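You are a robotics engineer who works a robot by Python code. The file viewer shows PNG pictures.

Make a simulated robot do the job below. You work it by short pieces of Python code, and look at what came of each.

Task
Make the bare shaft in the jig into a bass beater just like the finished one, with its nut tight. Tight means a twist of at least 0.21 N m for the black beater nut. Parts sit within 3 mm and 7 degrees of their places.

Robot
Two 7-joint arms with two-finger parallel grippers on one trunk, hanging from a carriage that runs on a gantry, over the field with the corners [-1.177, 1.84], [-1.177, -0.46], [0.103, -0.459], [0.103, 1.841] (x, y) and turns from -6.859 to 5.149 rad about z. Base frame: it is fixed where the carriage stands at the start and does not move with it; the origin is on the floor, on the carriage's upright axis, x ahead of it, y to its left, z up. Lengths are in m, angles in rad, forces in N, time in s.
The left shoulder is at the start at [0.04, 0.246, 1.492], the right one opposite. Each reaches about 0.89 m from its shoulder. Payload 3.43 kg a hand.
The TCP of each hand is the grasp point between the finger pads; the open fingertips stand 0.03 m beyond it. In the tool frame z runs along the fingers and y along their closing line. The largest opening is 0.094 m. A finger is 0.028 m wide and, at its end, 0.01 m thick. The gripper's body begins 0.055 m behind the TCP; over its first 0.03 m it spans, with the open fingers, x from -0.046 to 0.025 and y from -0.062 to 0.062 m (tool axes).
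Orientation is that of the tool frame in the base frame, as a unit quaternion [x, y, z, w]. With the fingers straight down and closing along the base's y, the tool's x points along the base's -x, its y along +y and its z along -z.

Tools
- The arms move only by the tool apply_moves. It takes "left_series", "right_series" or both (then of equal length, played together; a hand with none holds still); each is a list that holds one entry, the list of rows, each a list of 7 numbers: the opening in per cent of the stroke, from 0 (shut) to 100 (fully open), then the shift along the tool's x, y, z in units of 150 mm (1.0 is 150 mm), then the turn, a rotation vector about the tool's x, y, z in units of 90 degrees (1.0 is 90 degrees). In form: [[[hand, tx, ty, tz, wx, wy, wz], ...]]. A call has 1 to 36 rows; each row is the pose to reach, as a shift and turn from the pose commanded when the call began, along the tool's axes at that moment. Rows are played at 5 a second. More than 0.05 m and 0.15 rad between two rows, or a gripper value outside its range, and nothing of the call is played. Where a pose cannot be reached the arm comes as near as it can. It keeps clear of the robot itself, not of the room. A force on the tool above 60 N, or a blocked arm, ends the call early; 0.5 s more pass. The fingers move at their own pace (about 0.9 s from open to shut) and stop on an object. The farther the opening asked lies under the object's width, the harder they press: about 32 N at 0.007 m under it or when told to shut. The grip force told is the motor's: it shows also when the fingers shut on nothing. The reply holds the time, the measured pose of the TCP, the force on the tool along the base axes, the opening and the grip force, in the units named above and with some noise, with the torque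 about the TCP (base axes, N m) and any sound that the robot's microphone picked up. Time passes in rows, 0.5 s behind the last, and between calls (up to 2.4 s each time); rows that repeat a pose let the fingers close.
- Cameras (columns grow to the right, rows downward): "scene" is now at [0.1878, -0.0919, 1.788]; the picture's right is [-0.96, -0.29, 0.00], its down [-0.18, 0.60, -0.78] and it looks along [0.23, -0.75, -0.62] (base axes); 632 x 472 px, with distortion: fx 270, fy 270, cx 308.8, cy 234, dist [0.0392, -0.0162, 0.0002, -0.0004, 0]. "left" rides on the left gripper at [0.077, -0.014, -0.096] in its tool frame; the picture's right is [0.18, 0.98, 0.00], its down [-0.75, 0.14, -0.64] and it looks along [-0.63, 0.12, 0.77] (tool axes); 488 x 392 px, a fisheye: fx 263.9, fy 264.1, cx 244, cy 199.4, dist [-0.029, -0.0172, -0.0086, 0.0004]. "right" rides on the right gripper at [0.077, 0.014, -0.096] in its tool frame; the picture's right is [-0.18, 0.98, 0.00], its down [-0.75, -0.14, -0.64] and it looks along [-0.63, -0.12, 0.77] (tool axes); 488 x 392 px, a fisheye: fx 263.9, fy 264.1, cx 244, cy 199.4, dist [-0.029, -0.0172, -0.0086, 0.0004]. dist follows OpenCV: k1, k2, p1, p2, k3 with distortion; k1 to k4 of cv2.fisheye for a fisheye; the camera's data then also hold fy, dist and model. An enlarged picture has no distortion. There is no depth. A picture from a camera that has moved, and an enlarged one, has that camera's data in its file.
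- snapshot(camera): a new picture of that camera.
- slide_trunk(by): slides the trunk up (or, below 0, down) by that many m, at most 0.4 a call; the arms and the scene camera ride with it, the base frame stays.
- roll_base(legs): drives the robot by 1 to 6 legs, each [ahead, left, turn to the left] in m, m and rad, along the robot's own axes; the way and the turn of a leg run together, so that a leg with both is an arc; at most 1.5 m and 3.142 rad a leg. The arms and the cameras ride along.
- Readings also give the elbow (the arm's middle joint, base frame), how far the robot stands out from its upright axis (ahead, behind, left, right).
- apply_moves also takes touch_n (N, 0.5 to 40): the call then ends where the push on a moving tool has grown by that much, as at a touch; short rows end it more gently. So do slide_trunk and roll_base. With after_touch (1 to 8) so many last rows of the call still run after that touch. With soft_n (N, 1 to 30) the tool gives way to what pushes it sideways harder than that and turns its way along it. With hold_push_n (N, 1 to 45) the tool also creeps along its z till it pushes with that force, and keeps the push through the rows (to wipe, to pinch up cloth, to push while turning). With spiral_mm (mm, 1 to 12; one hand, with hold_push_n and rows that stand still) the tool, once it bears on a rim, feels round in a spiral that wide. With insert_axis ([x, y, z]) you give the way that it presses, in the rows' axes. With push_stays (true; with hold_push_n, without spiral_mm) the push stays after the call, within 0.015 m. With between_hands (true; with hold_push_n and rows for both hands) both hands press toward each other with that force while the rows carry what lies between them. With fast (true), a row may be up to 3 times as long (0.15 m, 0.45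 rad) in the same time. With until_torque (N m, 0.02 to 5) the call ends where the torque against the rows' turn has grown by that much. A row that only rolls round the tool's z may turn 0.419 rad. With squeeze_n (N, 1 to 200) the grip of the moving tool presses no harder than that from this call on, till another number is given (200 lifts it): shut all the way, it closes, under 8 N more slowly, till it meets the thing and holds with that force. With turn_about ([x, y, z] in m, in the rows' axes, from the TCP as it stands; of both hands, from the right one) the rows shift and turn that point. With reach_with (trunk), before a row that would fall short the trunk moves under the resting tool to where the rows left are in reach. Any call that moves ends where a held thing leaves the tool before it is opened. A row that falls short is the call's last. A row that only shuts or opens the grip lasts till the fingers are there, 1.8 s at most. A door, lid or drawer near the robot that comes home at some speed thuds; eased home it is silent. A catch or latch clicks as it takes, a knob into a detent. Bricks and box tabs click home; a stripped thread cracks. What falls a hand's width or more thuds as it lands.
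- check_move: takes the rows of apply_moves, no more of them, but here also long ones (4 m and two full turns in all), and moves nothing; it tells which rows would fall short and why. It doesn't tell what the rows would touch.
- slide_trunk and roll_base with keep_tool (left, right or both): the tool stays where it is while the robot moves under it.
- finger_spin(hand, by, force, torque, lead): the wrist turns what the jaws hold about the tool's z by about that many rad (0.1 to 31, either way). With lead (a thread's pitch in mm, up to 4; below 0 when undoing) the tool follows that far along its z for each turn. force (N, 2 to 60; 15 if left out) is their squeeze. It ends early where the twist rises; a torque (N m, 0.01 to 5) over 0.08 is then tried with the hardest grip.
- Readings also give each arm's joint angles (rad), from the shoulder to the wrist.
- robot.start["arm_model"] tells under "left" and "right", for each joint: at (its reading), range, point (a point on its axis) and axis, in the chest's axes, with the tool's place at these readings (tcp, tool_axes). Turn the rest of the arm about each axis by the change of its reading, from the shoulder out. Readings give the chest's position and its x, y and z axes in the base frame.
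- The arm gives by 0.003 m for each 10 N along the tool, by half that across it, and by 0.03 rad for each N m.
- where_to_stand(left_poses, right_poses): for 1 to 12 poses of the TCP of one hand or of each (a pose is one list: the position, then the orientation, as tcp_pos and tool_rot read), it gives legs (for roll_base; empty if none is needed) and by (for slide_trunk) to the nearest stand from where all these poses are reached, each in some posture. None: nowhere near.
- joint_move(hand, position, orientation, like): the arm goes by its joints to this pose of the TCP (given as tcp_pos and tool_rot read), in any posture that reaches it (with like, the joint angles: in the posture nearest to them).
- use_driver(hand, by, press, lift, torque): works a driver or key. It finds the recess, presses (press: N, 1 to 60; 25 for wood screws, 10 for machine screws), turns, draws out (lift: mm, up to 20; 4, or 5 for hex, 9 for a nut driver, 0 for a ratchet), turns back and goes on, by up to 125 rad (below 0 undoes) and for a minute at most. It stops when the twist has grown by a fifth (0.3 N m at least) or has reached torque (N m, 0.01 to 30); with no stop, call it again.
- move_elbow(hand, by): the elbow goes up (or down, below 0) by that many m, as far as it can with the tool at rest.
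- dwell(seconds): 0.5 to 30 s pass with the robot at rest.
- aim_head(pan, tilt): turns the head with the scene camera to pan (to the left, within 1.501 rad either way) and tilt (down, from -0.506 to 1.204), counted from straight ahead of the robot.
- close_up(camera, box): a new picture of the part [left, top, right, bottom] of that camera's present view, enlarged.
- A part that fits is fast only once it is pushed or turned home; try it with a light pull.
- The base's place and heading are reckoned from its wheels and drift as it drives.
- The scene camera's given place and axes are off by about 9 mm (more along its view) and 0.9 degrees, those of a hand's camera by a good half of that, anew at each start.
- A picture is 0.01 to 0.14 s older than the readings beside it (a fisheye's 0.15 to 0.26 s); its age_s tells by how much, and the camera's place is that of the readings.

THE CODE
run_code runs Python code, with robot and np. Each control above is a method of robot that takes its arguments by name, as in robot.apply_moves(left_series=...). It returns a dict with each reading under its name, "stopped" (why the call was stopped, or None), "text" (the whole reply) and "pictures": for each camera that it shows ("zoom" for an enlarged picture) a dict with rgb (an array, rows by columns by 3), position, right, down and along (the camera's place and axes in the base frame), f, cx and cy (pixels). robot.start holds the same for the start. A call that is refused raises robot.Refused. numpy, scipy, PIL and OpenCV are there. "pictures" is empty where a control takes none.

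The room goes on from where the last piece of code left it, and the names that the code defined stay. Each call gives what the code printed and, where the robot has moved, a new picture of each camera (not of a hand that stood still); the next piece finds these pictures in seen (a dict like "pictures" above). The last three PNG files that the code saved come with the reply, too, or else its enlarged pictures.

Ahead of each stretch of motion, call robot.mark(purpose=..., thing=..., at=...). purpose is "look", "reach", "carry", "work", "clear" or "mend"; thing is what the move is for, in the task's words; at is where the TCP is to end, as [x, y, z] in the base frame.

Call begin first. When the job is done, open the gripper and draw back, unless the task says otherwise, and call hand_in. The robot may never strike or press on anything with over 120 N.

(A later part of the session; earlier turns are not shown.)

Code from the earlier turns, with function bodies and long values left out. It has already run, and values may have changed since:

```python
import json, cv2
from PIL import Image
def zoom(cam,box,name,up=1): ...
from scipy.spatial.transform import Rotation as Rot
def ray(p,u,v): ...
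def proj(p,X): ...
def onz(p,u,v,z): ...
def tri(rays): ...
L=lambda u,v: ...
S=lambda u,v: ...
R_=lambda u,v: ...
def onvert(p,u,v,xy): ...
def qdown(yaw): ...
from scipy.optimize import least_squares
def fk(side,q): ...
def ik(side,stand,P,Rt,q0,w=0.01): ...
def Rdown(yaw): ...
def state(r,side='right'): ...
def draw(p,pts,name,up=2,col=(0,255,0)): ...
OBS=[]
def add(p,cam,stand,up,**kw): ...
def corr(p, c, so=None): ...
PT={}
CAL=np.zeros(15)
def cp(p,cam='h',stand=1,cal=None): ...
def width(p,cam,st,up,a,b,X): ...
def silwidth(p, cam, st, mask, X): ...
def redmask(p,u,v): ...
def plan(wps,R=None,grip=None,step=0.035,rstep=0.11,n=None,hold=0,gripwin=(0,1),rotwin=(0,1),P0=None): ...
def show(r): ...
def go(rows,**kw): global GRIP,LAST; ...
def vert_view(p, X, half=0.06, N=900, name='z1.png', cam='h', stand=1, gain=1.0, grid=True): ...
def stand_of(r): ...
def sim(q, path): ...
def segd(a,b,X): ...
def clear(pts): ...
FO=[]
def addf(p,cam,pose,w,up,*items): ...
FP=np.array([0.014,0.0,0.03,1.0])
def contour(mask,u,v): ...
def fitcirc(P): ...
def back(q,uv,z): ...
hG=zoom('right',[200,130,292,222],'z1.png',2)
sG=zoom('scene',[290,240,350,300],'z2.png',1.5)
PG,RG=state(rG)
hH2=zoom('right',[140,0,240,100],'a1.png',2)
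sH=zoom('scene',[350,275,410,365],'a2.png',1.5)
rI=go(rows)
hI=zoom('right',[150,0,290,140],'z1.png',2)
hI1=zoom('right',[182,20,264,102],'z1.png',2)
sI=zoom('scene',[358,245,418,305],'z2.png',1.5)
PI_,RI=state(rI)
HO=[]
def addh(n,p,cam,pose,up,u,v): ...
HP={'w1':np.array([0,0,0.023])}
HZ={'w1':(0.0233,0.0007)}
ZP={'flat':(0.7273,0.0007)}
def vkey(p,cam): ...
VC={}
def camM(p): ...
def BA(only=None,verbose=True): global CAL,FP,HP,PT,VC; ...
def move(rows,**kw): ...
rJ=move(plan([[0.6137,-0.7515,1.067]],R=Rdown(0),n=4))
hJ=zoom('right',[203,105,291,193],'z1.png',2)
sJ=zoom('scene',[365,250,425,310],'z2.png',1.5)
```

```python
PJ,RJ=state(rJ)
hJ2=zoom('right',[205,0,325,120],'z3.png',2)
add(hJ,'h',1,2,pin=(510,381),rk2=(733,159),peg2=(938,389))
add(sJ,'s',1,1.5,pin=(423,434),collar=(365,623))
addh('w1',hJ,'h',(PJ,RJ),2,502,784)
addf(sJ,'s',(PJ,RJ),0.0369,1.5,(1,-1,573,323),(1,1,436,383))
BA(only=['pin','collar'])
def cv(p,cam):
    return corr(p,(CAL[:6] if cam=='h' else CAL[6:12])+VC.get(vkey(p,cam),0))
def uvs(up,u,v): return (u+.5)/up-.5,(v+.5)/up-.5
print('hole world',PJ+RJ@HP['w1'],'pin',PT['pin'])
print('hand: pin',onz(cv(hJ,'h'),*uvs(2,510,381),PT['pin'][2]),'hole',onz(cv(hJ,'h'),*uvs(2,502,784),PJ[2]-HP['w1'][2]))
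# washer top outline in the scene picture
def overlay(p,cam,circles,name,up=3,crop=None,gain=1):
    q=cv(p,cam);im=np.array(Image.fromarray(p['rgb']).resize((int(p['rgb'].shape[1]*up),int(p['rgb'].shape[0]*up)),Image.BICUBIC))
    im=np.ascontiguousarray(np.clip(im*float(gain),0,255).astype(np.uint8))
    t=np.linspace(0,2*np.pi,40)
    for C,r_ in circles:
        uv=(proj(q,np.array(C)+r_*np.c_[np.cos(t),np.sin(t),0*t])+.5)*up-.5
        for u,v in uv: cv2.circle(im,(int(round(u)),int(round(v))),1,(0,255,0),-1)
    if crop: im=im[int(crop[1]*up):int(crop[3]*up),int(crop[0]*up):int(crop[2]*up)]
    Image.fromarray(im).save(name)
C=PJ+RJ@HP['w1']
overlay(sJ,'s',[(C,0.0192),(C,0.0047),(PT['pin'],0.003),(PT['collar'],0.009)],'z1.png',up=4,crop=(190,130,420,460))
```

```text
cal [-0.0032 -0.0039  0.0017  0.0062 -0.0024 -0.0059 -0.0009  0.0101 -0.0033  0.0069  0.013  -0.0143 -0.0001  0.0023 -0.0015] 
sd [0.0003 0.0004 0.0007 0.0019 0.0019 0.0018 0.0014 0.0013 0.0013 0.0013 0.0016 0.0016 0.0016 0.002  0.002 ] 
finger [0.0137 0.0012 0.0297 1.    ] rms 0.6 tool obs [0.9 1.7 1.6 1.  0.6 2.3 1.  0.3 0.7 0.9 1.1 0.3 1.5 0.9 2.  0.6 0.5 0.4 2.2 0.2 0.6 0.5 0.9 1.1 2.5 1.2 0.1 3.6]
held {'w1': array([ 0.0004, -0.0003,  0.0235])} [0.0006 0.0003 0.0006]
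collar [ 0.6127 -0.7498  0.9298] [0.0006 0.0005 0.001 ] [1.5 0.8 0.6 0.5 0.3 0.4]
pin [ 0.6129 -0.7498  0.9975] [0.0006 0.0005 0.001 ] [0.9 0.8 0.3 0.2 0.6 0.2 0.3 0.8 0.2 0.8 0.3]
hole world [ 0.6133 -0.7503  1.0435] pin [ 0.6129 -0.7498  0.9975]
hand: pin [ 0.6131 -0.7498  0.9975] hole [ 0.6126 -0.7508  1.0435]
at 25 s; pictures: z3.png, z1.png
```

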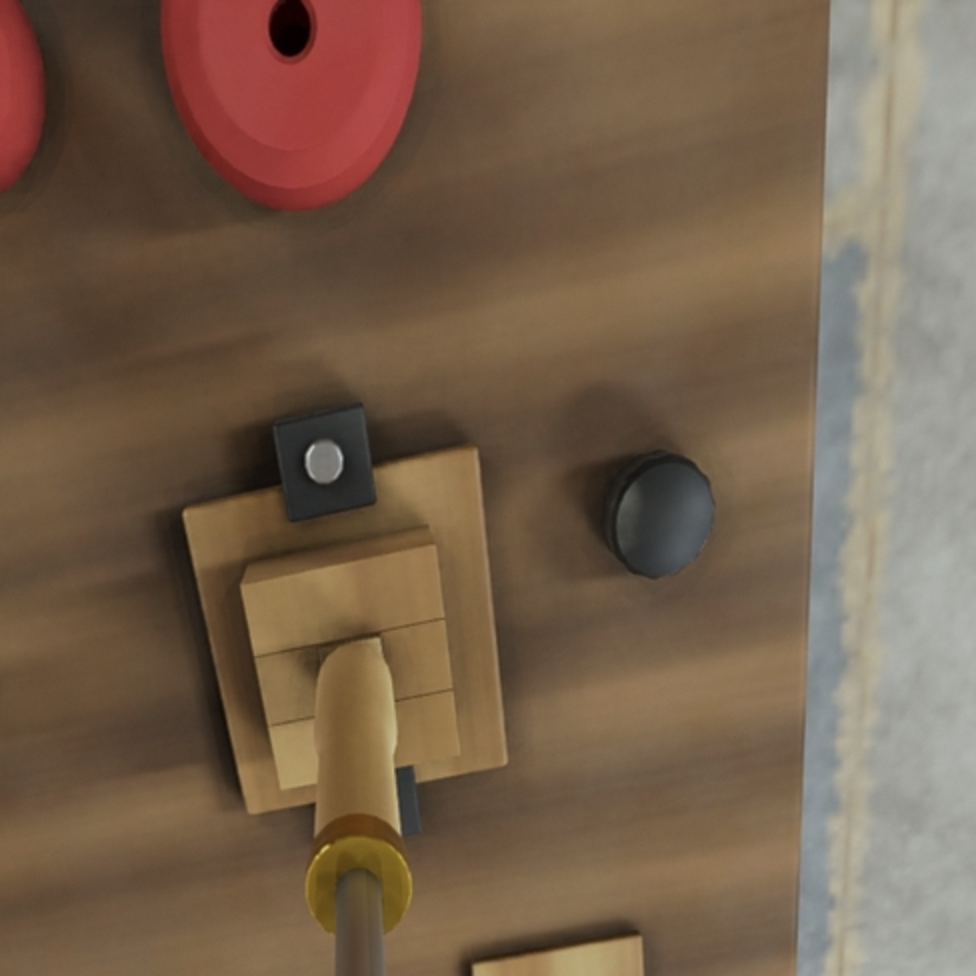

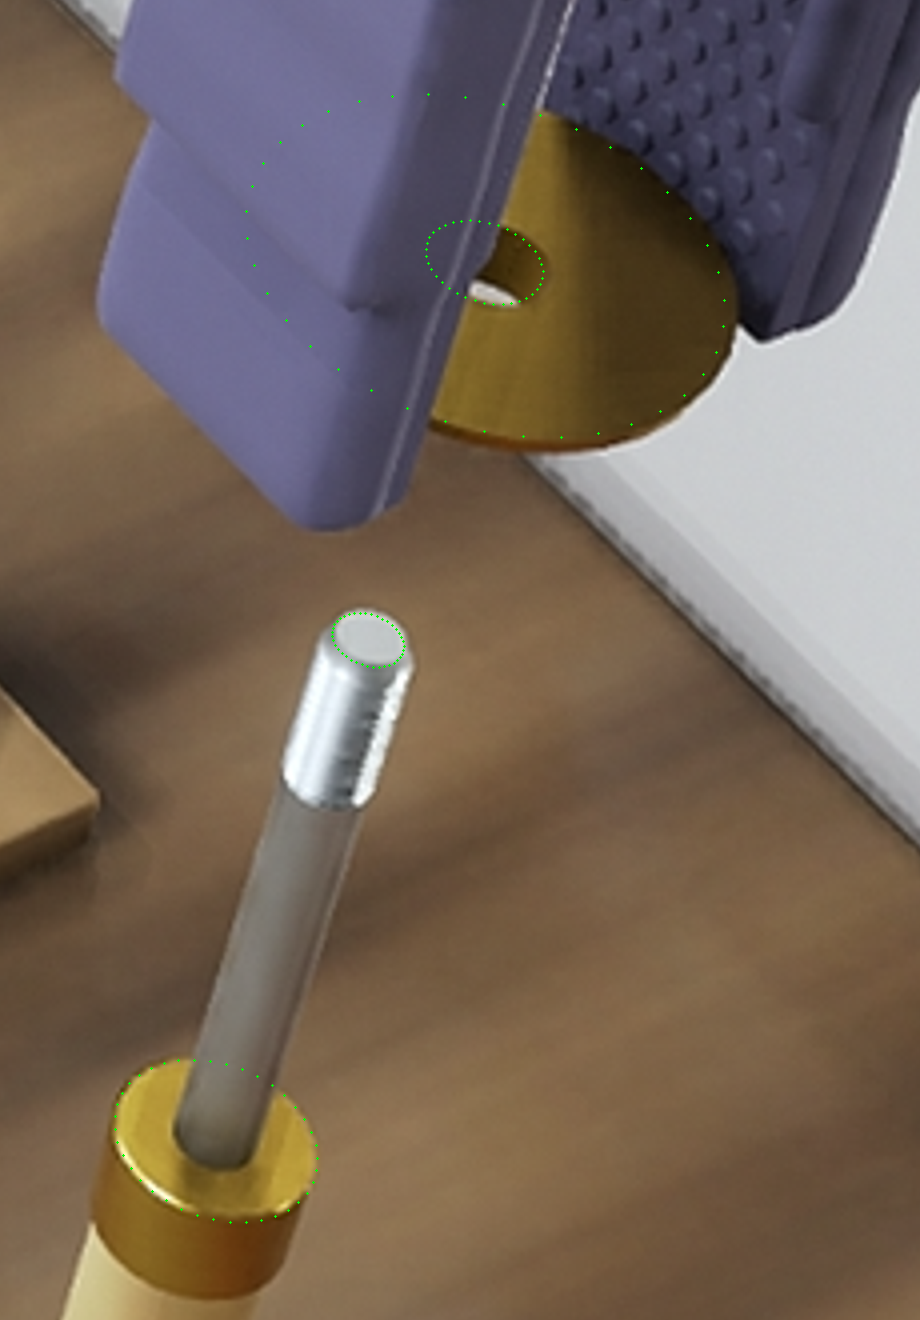

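```python
add(hJ2,'h',1,2,big=(292,27),boltn=(324,461),nut=(663,516),collar=(359,888))
x,y=PJ[0]+0.0004,PJ[1]+0.0009
robot.mark(purpose='carry',thing='lower washer',at=[x,y,0.96])
rK=move(plan([[x,y,1.045],[x,y,0.956]],n=22),touch_n=3)
hK=zoom('right',[190,130,310,250],'z1.png',2)
sK=zoom('scene',[355,265,415,325],'z2.png',1.5)
```

```text
stopped stopped in row 22 (right hand): the force on the tool changed by as much as was asked; the commanded pose now lies on the row's line, as far along as the tool got t 30.8
  right_tcp_pos [0.6142, -0.7489, 0.9618]
  right_tool_rot [0.001, 1.0, -0.001, 0.0]
  right_force [0.7, 0.8, 0.3]
  right_torque [0.0, 0.0, -0.01]
  right_gripper_width 0.0369
  right_finger_force 31.6
  right_joint angles [0.723, 2.279, -1.484, 2.1, -0.801, 0.162, 2.279]
  right_elbow [0.4076, -0.8211, 1.4175]
  chest position [0.0975, -0.3944, 1.2672]
 > right joints allow a turn about the tool's z of: [0.698, -5.585]
 > stopped in row 22 (right hand): the force on the tool changed by as much as was asked; the commanded pose now lies on the row's line, as far along as the tool got
at 31 s; pictures: scene, right, z1.png, z2.png
```

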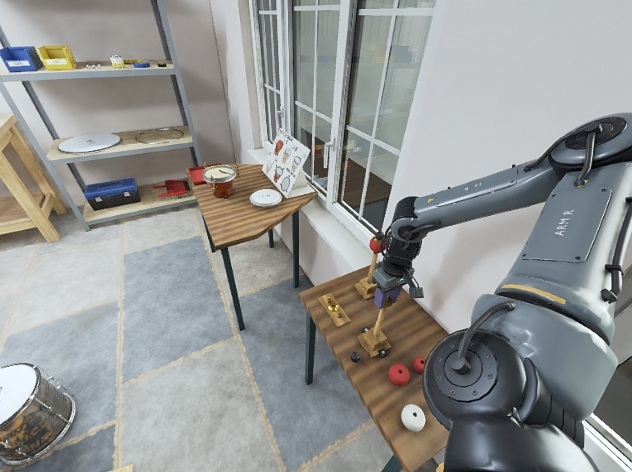

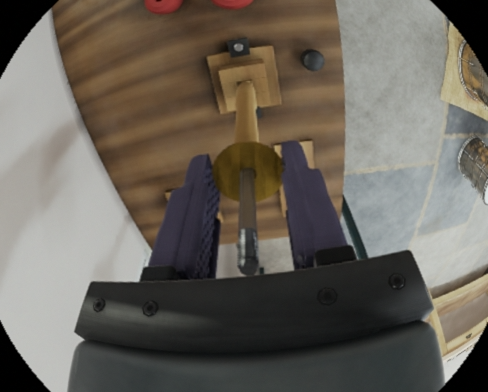

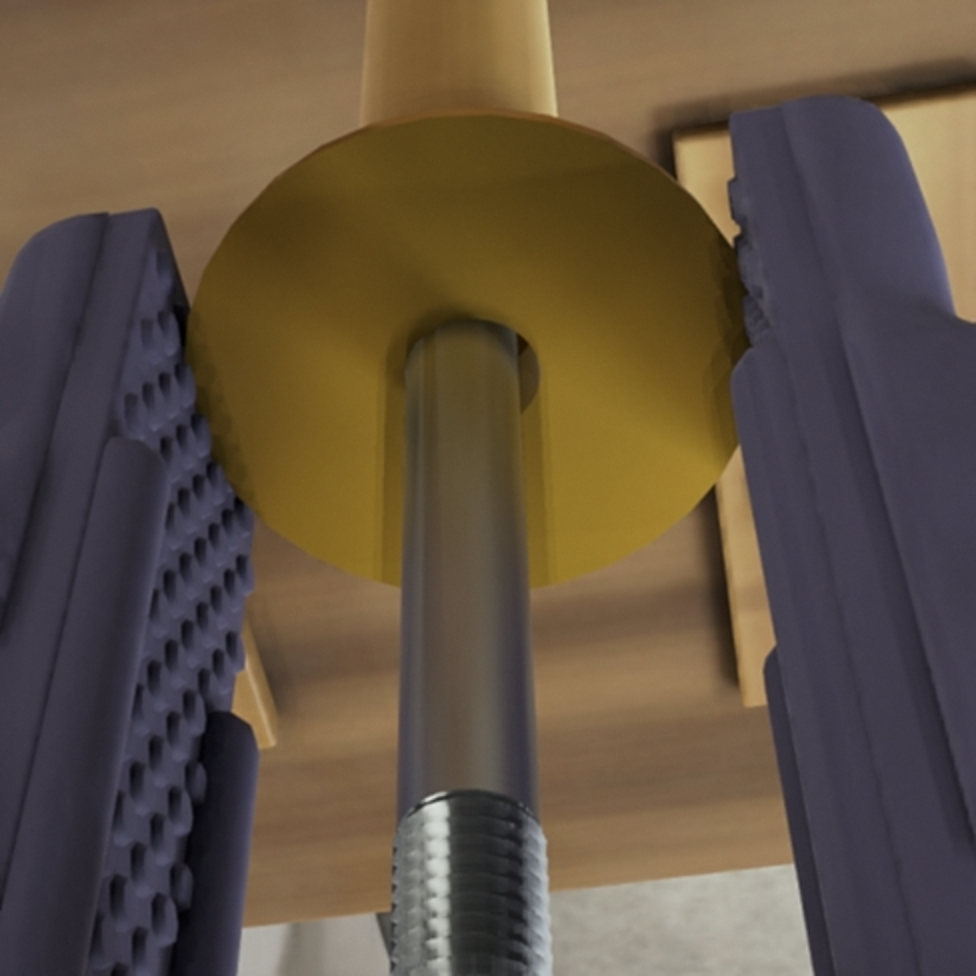

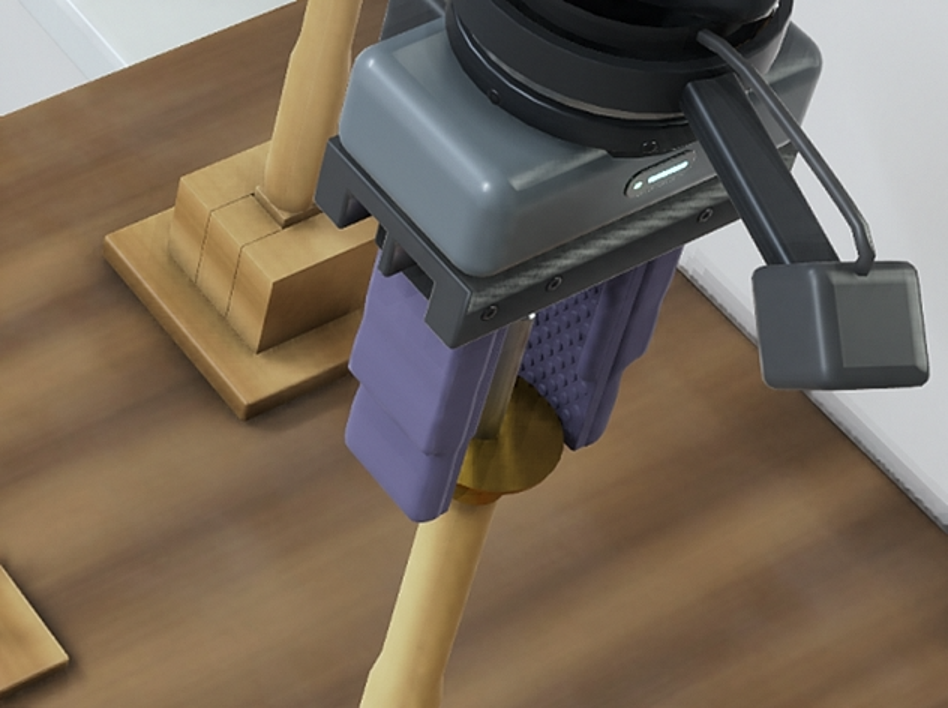

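```python
PK,RK=state(rK)
BA(only=['big','nut','small','pin'])
robot.mark(purpose='clear',thing='lower washer',at=PK.tolist())
r=go([[75,0,0,0,0,0,0]])
rows=plan([[0.55,-0.747,0.962],[0.50,-0.743,0.90],[0.492,-0.742,0.825]],R=Rdown(0))
rows2=plan([[0.55,-0.747,0.962],[0.50,-0.743,0.90],[0.492,-0.742,0.825],[0.492,-0.742,0.755]],R=Rdown(0))
print(robot.check_move(right_series=[rows2])['text'])
st=stand_of(r);Pn,Rn=state(r)
o=sim(r['right_joint angles'],[(st,Pn+Rn@np.array(w_[1:4])*0.15,Rdown(0)) for w_ in rows2])
for q,e,pts in o[::2]+o[-1:]: print(q.round(2),round(e,4),pts[3].round(3),pts[4].round(3),clear(pts))
sL=zoom('scene',[355,265,415,325],'z2.png',1.5)
```

```text
cal [-0.0032 -0.0039  0.0017  0.0062 -0.0025 -0.006  -0.0009  0.0101 -0.0032  0.0069  0.013  -0.0143  0.      0.0022 -0.0014] 
sd [0.0003 0.0004 0.0007 0.0019 0.0019 0.0017 0.0014 0.0013 0.0013 0.0013 0.0016 0.0016 0.0016 0.002  0.002 ] 
finger [0.0137 0.0012 0.0297 1.    ] rms 0.59 tool obs [0.9 1.7 1.7 1.  0.6 2.3 1.  0.3 0.7 0.9 1.1 0.3 1.5 0.9 2.  0.6 0.5 0.4 2.2 0.2 0.6 0.5 0.9 1.1 2.5 1.2 0.1 3.6]
held {'w1': array([ 0.0004, -0.0003,  0.0235])} [0.0006 0.0003 0.0006]
big [ 0.4925 -0.7415  0.7611] [0.0006 0.0007 0.0012] [0.2 0.6 0.9 1.1 0.1]
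nut [ 0.5968 -0.6635  0.7396] [0.0006 0.0005 0.0011] [2.1 2.1 2.7 0.3 2.4 1.8 0.3 0.6]
pin [ 0.613  -0.7499  0.9974] [0.0005 0.0005 0.0009] [0.9 0.8 0.4 0.2 0.6 0.2 0.3 0.7 0.2 0.7 0.4]
small [ 0.4833 -0.8199  0.7605] [0.001  0.0015 0.002 ] [0.  0.1]
stopped None t 31.8
  right_tcp_pos [0.6142, -0.7488, 0.9617]
  right_tool_rot [0.001, 1.0, -0.001, 0.0]
  right_force [0.1, -0.6, 0.1]
  right_torque [0.02, -0.05, -0.01]
  right_gripper_width 0.0711
  right_finger_force 0.1
  right_joint angles [0.724, 2.278, -1.484, 2.1, -0.801, 0.164, 2.279]
  right_elbow [0.4076, -0.8211, 1.4175]
  chest position [0.0974, -0.3943, 1.2672]
 > right joints allow a turn about the tool's z of: [0.698, -5.585]
every row is in reach
[ 0.73  2.32 -1.51  2.15 -0.78  0.14  2.28] 0.0 [ 0.398 -0.824  1.423] [ 0.589 -0.74   1.229] [np.float64(0.158), np.float64(0.275)]
[ 0.75  2.4  -1.59  2.26 -0.74  0.09  2.27] 0.0 [ 0.372 -0.826  1.434] [ 0.552 -0.742  1.23 ] [np.float64(0.168), np.float64(0.305)]
[ 0.78  2.4  -1.76  2.33 -0.65 -0.04  2.22] 0.0 [ 0.365 -0.832  1.426] [ 0.515 -0.747  1.2  ] [np.float64(0.162), np.float64(0.329)]
[ 0.84  2.25 -1.98  2.27 -0.51 -0.18  2.17] 0.0 [ 0.397 -0.842  1.385] [ 0.503 -0.754  1.136] [np.float64(0.136), np.float64(0.33)]
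[ 0.9   2.08 -2.17  2.15 -0.37 -0.24  2.16] 0.0 [ 0.437 -0.841  1.341] [ 0.502 -0.757  1.077] [np.float64(0.123), np.float64(0.322)]
[ 0.94  1.94 -2.29  2.06 -0.25 -0.26  2.18] 0.0 [ 0.468 -0.831  1.31 ] [ 0.503 -0.758  1.037] [np.float64(0.117), np.float64(0.314)]
[ 0.95  1.88 -2.35  2.02 -0.2  -0.26  2.2 ] 0.0 [ 0.482 -0.825  1.297] [ 0.504 -0.758  1.021] [np.float64(0.114), np.float64(0.313)]
at 32 s; pictures: scene, right, z2.png
```

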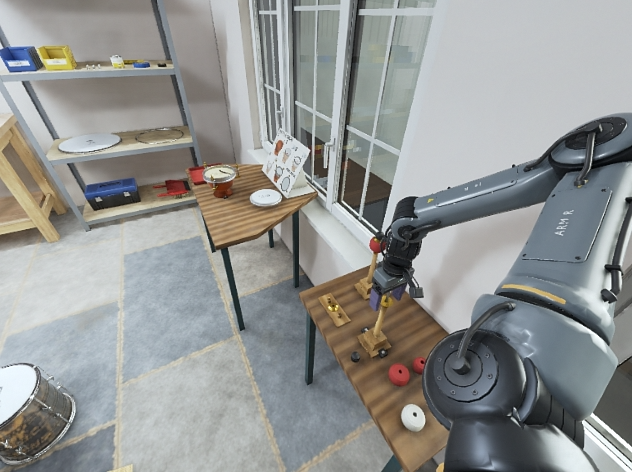

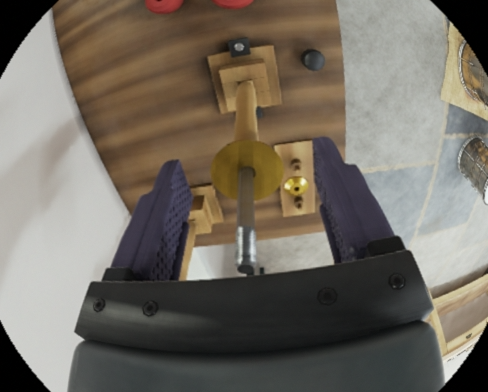

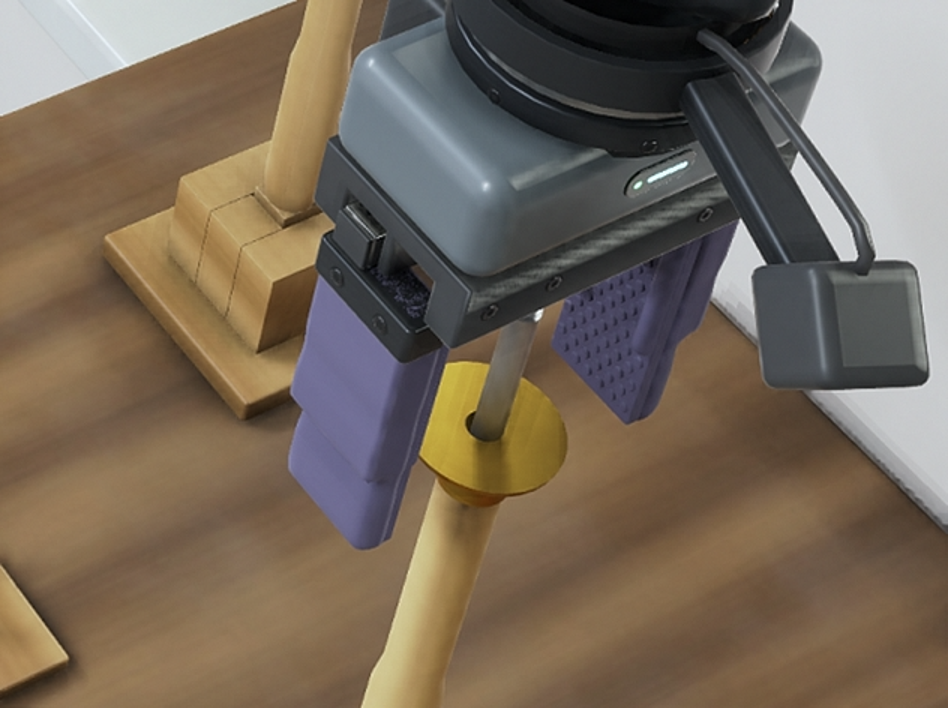

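```python
robot.mark(purpose='reach',thing='big red head',at=[0.492,-0.742,0.825])
rM=move(rows)
hM=zoom('right',[140,40,330,230],'z1.png',2)
sM=zoom('scene',[365,335,435,405],'z2.png',1.5)
```

```text
stopped None t 34.1
  right_tcp_pos [0.4952, -0.7421, 0.8225]
  right_tool_rot [-0.005, 1.0, 0.0, 0.001]
  right_force [1.0, 0.1, 0.8]
  right_torque [0.01, 0.04, 0.01]
  right_gripper_width 0.0711
  right_finger_force 0.1
  right_joint angles [0.888, 2.114, -2.124, 2.18, -0.396, -0.232, 2.157]
  right_elbow [0.429, -0.8433, 1.3517]
  chest position [0.0973, -0.3943, 1.2669]
 > right joints allow a turn about the tool's z of: [0.873, -5.236]
at 34 s; pictures: scene, right, z1.png, z2.png
```

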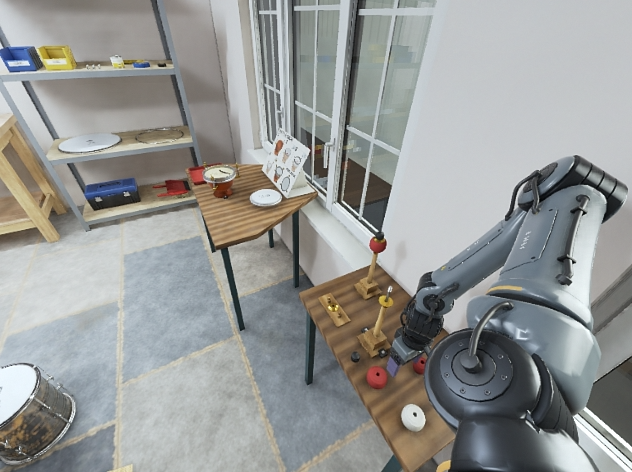

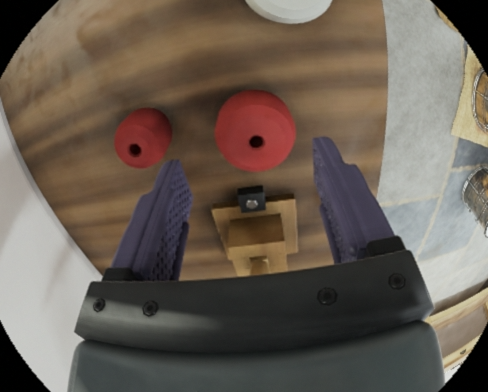

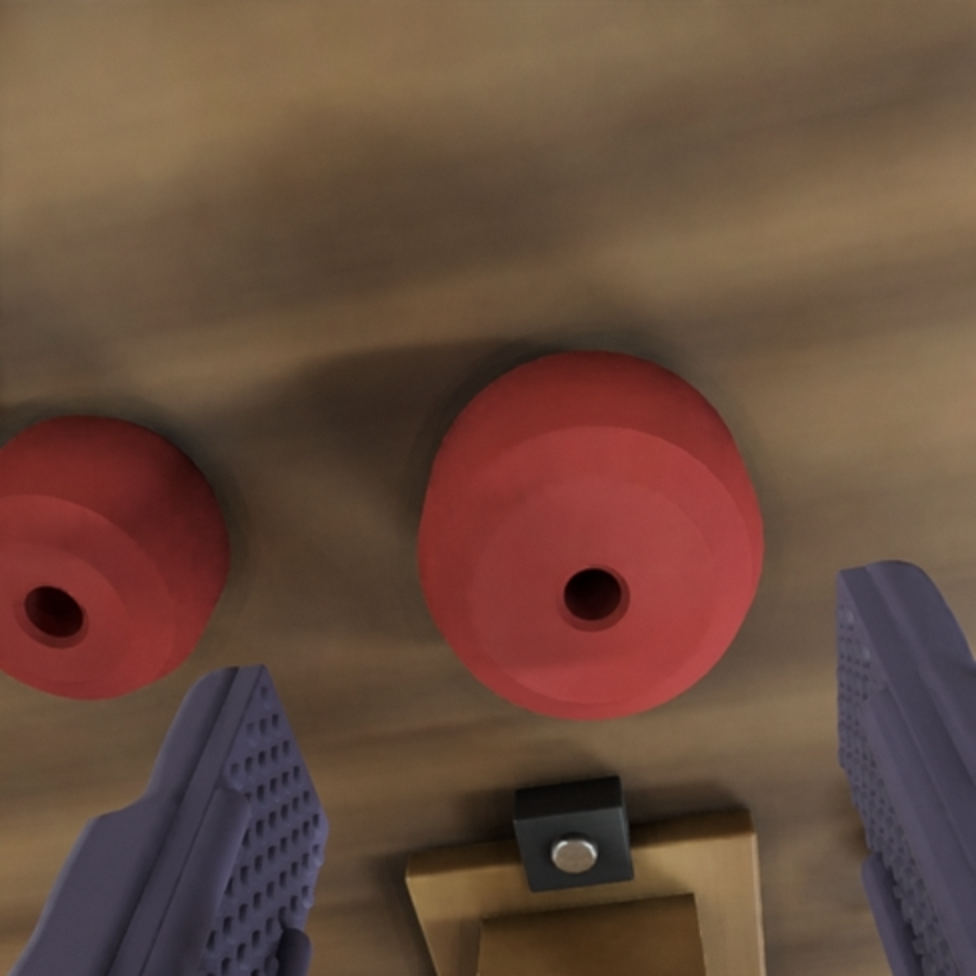

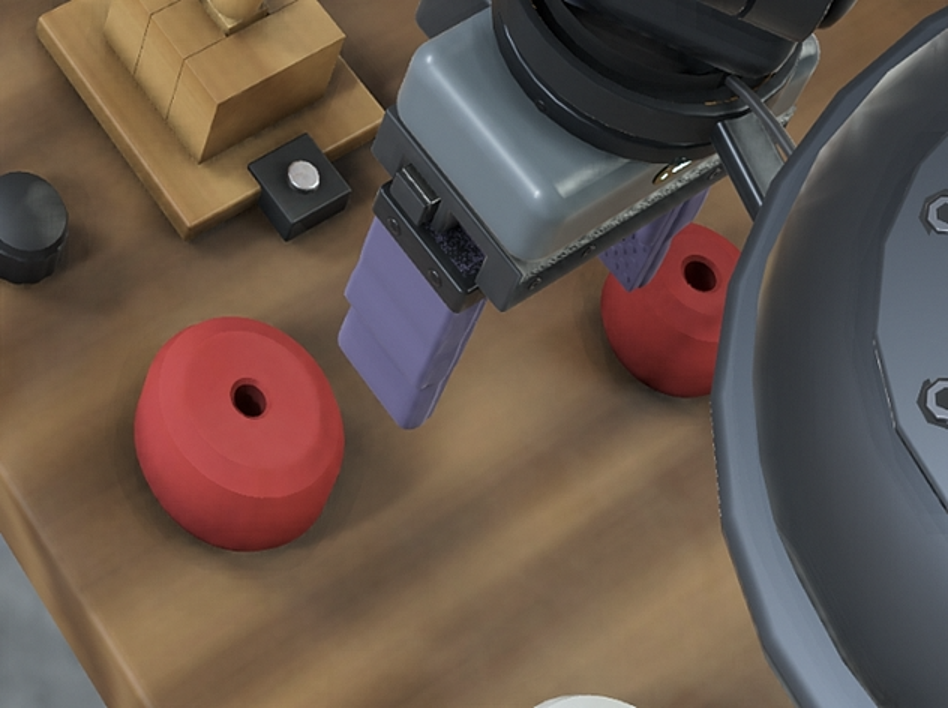

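```python
print('hand',onz(cp(hM),*uvs(2,593,597),0.762),onz(cp(hM),*uvs(2,53,614),0.762),onz(cp(hM),*uvs(2,574,854),0.735))
print('scene',onz(cp(sM,'s'),*uvs(1.5,248,398),0.762),onz(cp(sM,'s'),*uvs(1.5,700,274),0.762),onz(cp(sM,'s'),*uvs(1.5,304,175),0.735))
print('expected px',proj(cp(sM,'s'),PT['big'])*1.5, hM['age_s'],sM['age_s'])
a=robot.snapshot(camera='scene')['pictures']['scene'];b=robot.snapshot(camera='right')['pictures']['right']
Image.fromarray(a['rgb']).resize((1264,944),Image.BICUBIC).save('z1.png');Image.fromarray(b['rgb']).resize((976,784),Image.BICUBIC).save('z2.png')
sM2=zoom('scene',[345,330,445,430],'z3.png',1.5)
print(rM['text'])
```

```text
hand [ 0.4952 -0.7359  0.762 ] [ 0.4837 -0.82    0.762 ] [ 0.5696 -0.7498  0.735 ]
scene [ 0.5151 -0.6781  0.762 ] [ 0.483  -0.8188  0.762 ] [ 0.5687 -0.7492  0.735 ]
expected px [[474.8685 367.9466]] 0.251 0.023
time_s: 34.1
left_tcp_pos: [0.427, -0.0686, 0.8839]
left_tool_rot: [-0.389, 0.921, 0.0, 0.0]
left_force: [0.7, 1.1, -0.6]
left_torque: [0.0, -0.01, -0.02]
left_gripper_width: 0.0937
left_finger_force: 0.1
left_joint angles: [0.335, -0.152, -0.571, 1.611, 0.145, -1.977, 0.452]
left_elbow: [0.0888, -0.1444, 0.9597]
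right_tcp_pos: [0.4952, -0.7421, 0.8225]
right_tool_rot: [-0.005, 1.0, 0.0, 0.001]
right_force: [1.0, 0.1, 0.8]
right_torque: [0.01, 0.04, 0.01]
right_gripper_width: 0.0711
right_finger_force: 0.1
right_joint angles: [0.888, 2.114, -2.124, 2.18, -0.396, -0.232, 2.157]
right_elbow: [0.429, -0.8433, 1.3517]
right joints allow a turn about the tool's z of: [0.873, -5.236]
trunk travel left (down, up): [-0.42, 0.361]
robot x, y, heading: [0.1008, -0.3907, 0.79]
stands out: [0.515, 0.161, 0.312, 0.62]
chest position: [0.0973, -0.3943, 1.2669]
chest axes: [[0.699, 0.7151, 0.0], [-0.7151, 0.699, 0.0], [0.0, 0.0, 1.0]]
head pan, tilt: [-1.278, 0.672]
at 34 s; pictures: z1.png, z2.png, z3.png
```

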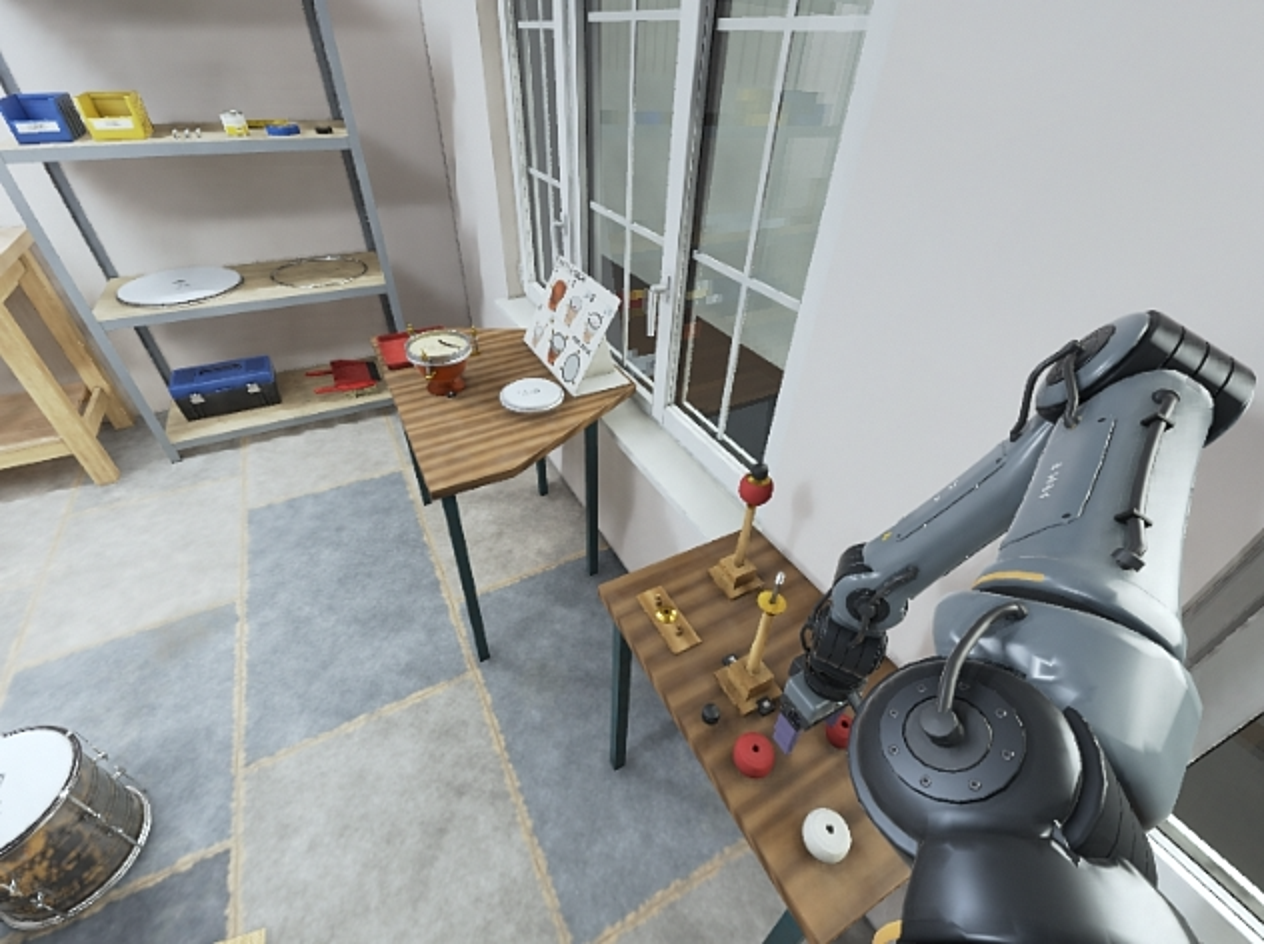

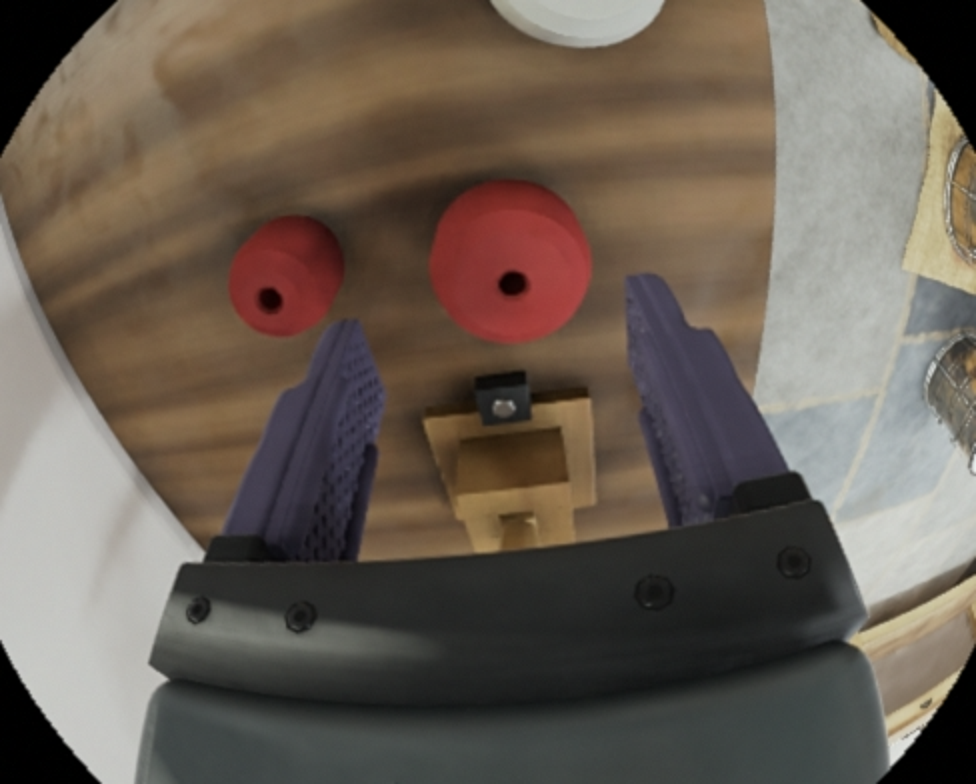

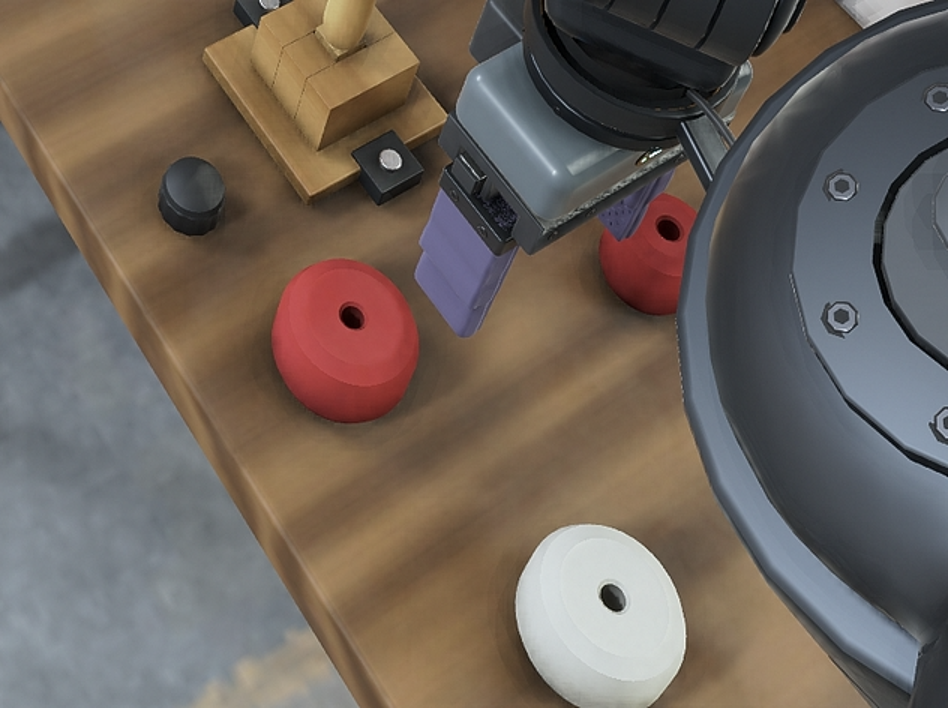

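```python
robot.mark(purpose='look',thing='big red head',at=rM['right_tcp_pos'])
r=robot.dwell(seconds=1.0);LAST=r;rN=r;show(r)
hN=zoom('right',[230,50,420,240],'z1.png',2)
sN=zoom('scene',[345,330,445,430],'z2.png',1.5)
```

```text
stopped None t 35.2
  right_tcp_pos [0.4952, -0.7422, 0.8229]
  right_tool_rot [-0.005, 1.0, 0.0, 0.0]
  right_force [0.5, 0.1, -0.1]
  right_torque [-0.04, -0.01, -0.01]
  right_gripper_width 0.0711
  right_finger_force 0.1
  right_joint angles [0.888, 2.115, -2.124, 2.18, -0.396, -0.23, 2.157]
  right_elbow [0.429, -0.8433, 1.3517]
  chest position [0.0974, -0.3943, 1.2669]
at 35 s; pictures: scene, z1.png, z2.png
```

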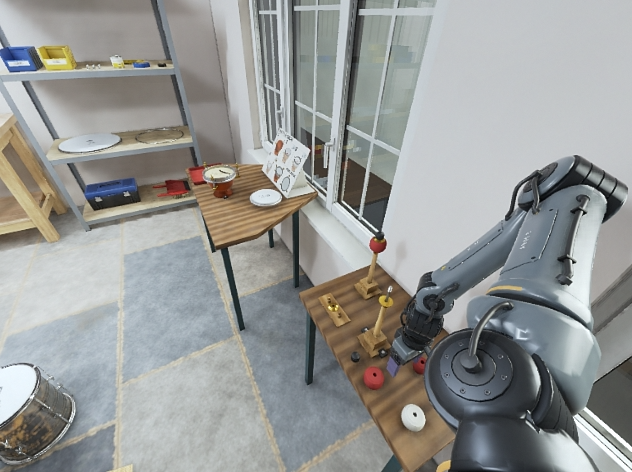

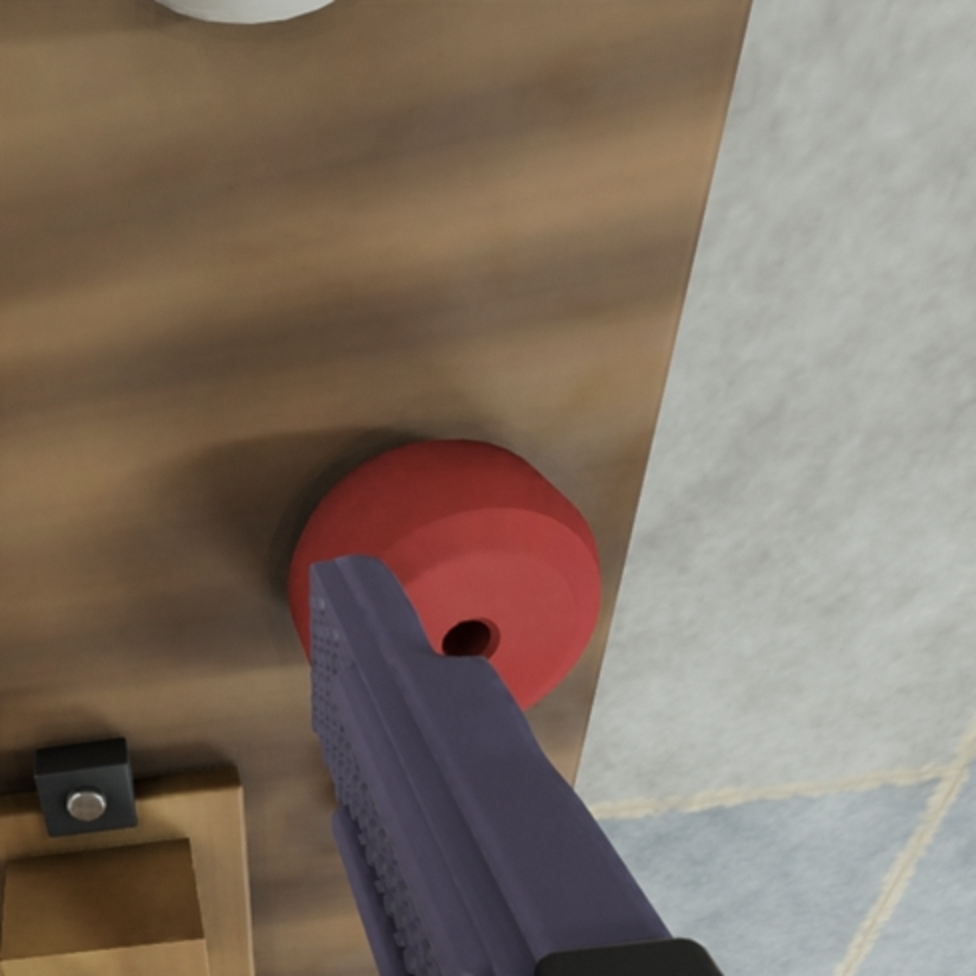

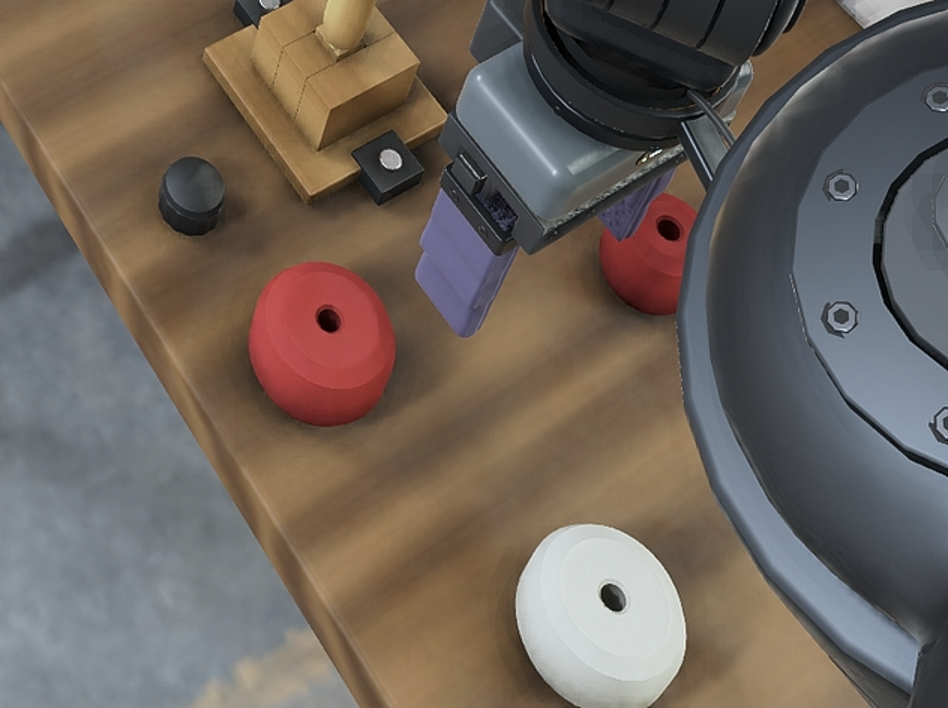

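```python
add(hM,'h',1,2,small=(53,614),boltn=(574,854))
add(hN,'h',1,2,big2=(471,640),boltn=(86,804))
add(sN,'s',1,1.5,big2=(328,319),boltn=(390,160),small=(668,229),white=(612,596),nut=(191,183))
BA(only=['big2','small','nut','boltn'])
B=PT['big2']
robot.mark(purpose='reach',thing='big red head',at=[B[0],B[1],0.805])
rO=move(plan([[B[0],B[1],0.805]],R=Rdown(0),n=5,hold=1))
hO=zoom('right',[160,70,340,250],'z1.png',2)
sO=zoom('scene',[340,335,420,415],'z2.png',1.5)
```

```text
cal [-0.0032 -0.0038  0.0017  0.0066 -0.0024 -0.0062 -0.0004  0.0104 -0.0029  0.0071  0.0125 -0.015   0.0003  0.0019 -0.0014] 
sd [0.0003 0.0004 0.0007 0.0018 0.0018 0.0016 0.0013 0.0012 0.0012 0.0013 0.0014 0.0014 0.0015 0.0019 0.002 ] 
finger [0.0137 0.0011 0.0297 1.    ] rms 0.59 tool obs [0.9 1.7 1.7 1.  0.6 2.3 1.  0.3 0.8 0.9 1.2 0.2 1.5 0.9 2.  0.6 0.5 0.4 2.2 0.2 0.7 0.5 0.9 1.1 2.5 1.2 0.1 3.6]
held {'w1': array([ 0.0004, -0.0003,  0.0235])} [0.0006 0.0003 0.0006]
big2 [ 0.5178 -0.6692  0.7628] [0.0007 0.0005 0.0012] [0.1 0.4]
boltn [ 0.5693 -0.7495  0.7346] [0.0005 0.0005 0.0009] [0.6 0.9 1.  0.8 0.5 0.8 0.7 0.8 0.1 0.1 1.2]
nut [ 0.5969 -0.6635  0.7398] [0.0005 0.0004 0.001 ] [2.1 1.9 3.  0.4 2.1 1.6 0.5 0.8 2.2]
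small [ 0.4834 -0.8199  0.7612] [0.0008 0.0012 0.0018] [0.2 0.1 0.2 0.6]
stopped None t 36.8
  right_tcp_pos [0.517, -0.669, 0.8044]
  right_tool_rot [0.0, 1.0, 0.004, 0.001]
  right_force [0.4, -0.5, 0.2]
  right_torque [-0.01, 0.01, 0.03]
  right_gripper_width 0.0711
  right_finger_force 0.0
  right_joint angles [0.93, 1.934, -2.042, 2.204, -0.503, -0.344, 2.372]
  right_elbow [0.4771, -0.8261, 1.3135]
  chest position [0.0973, -0.3945, 1.2669]
 > right joints allow a turn about the tool's z of: [0.698, -5.411]
at 37 s; pictures: scene, right, z1.png, z2.png
```

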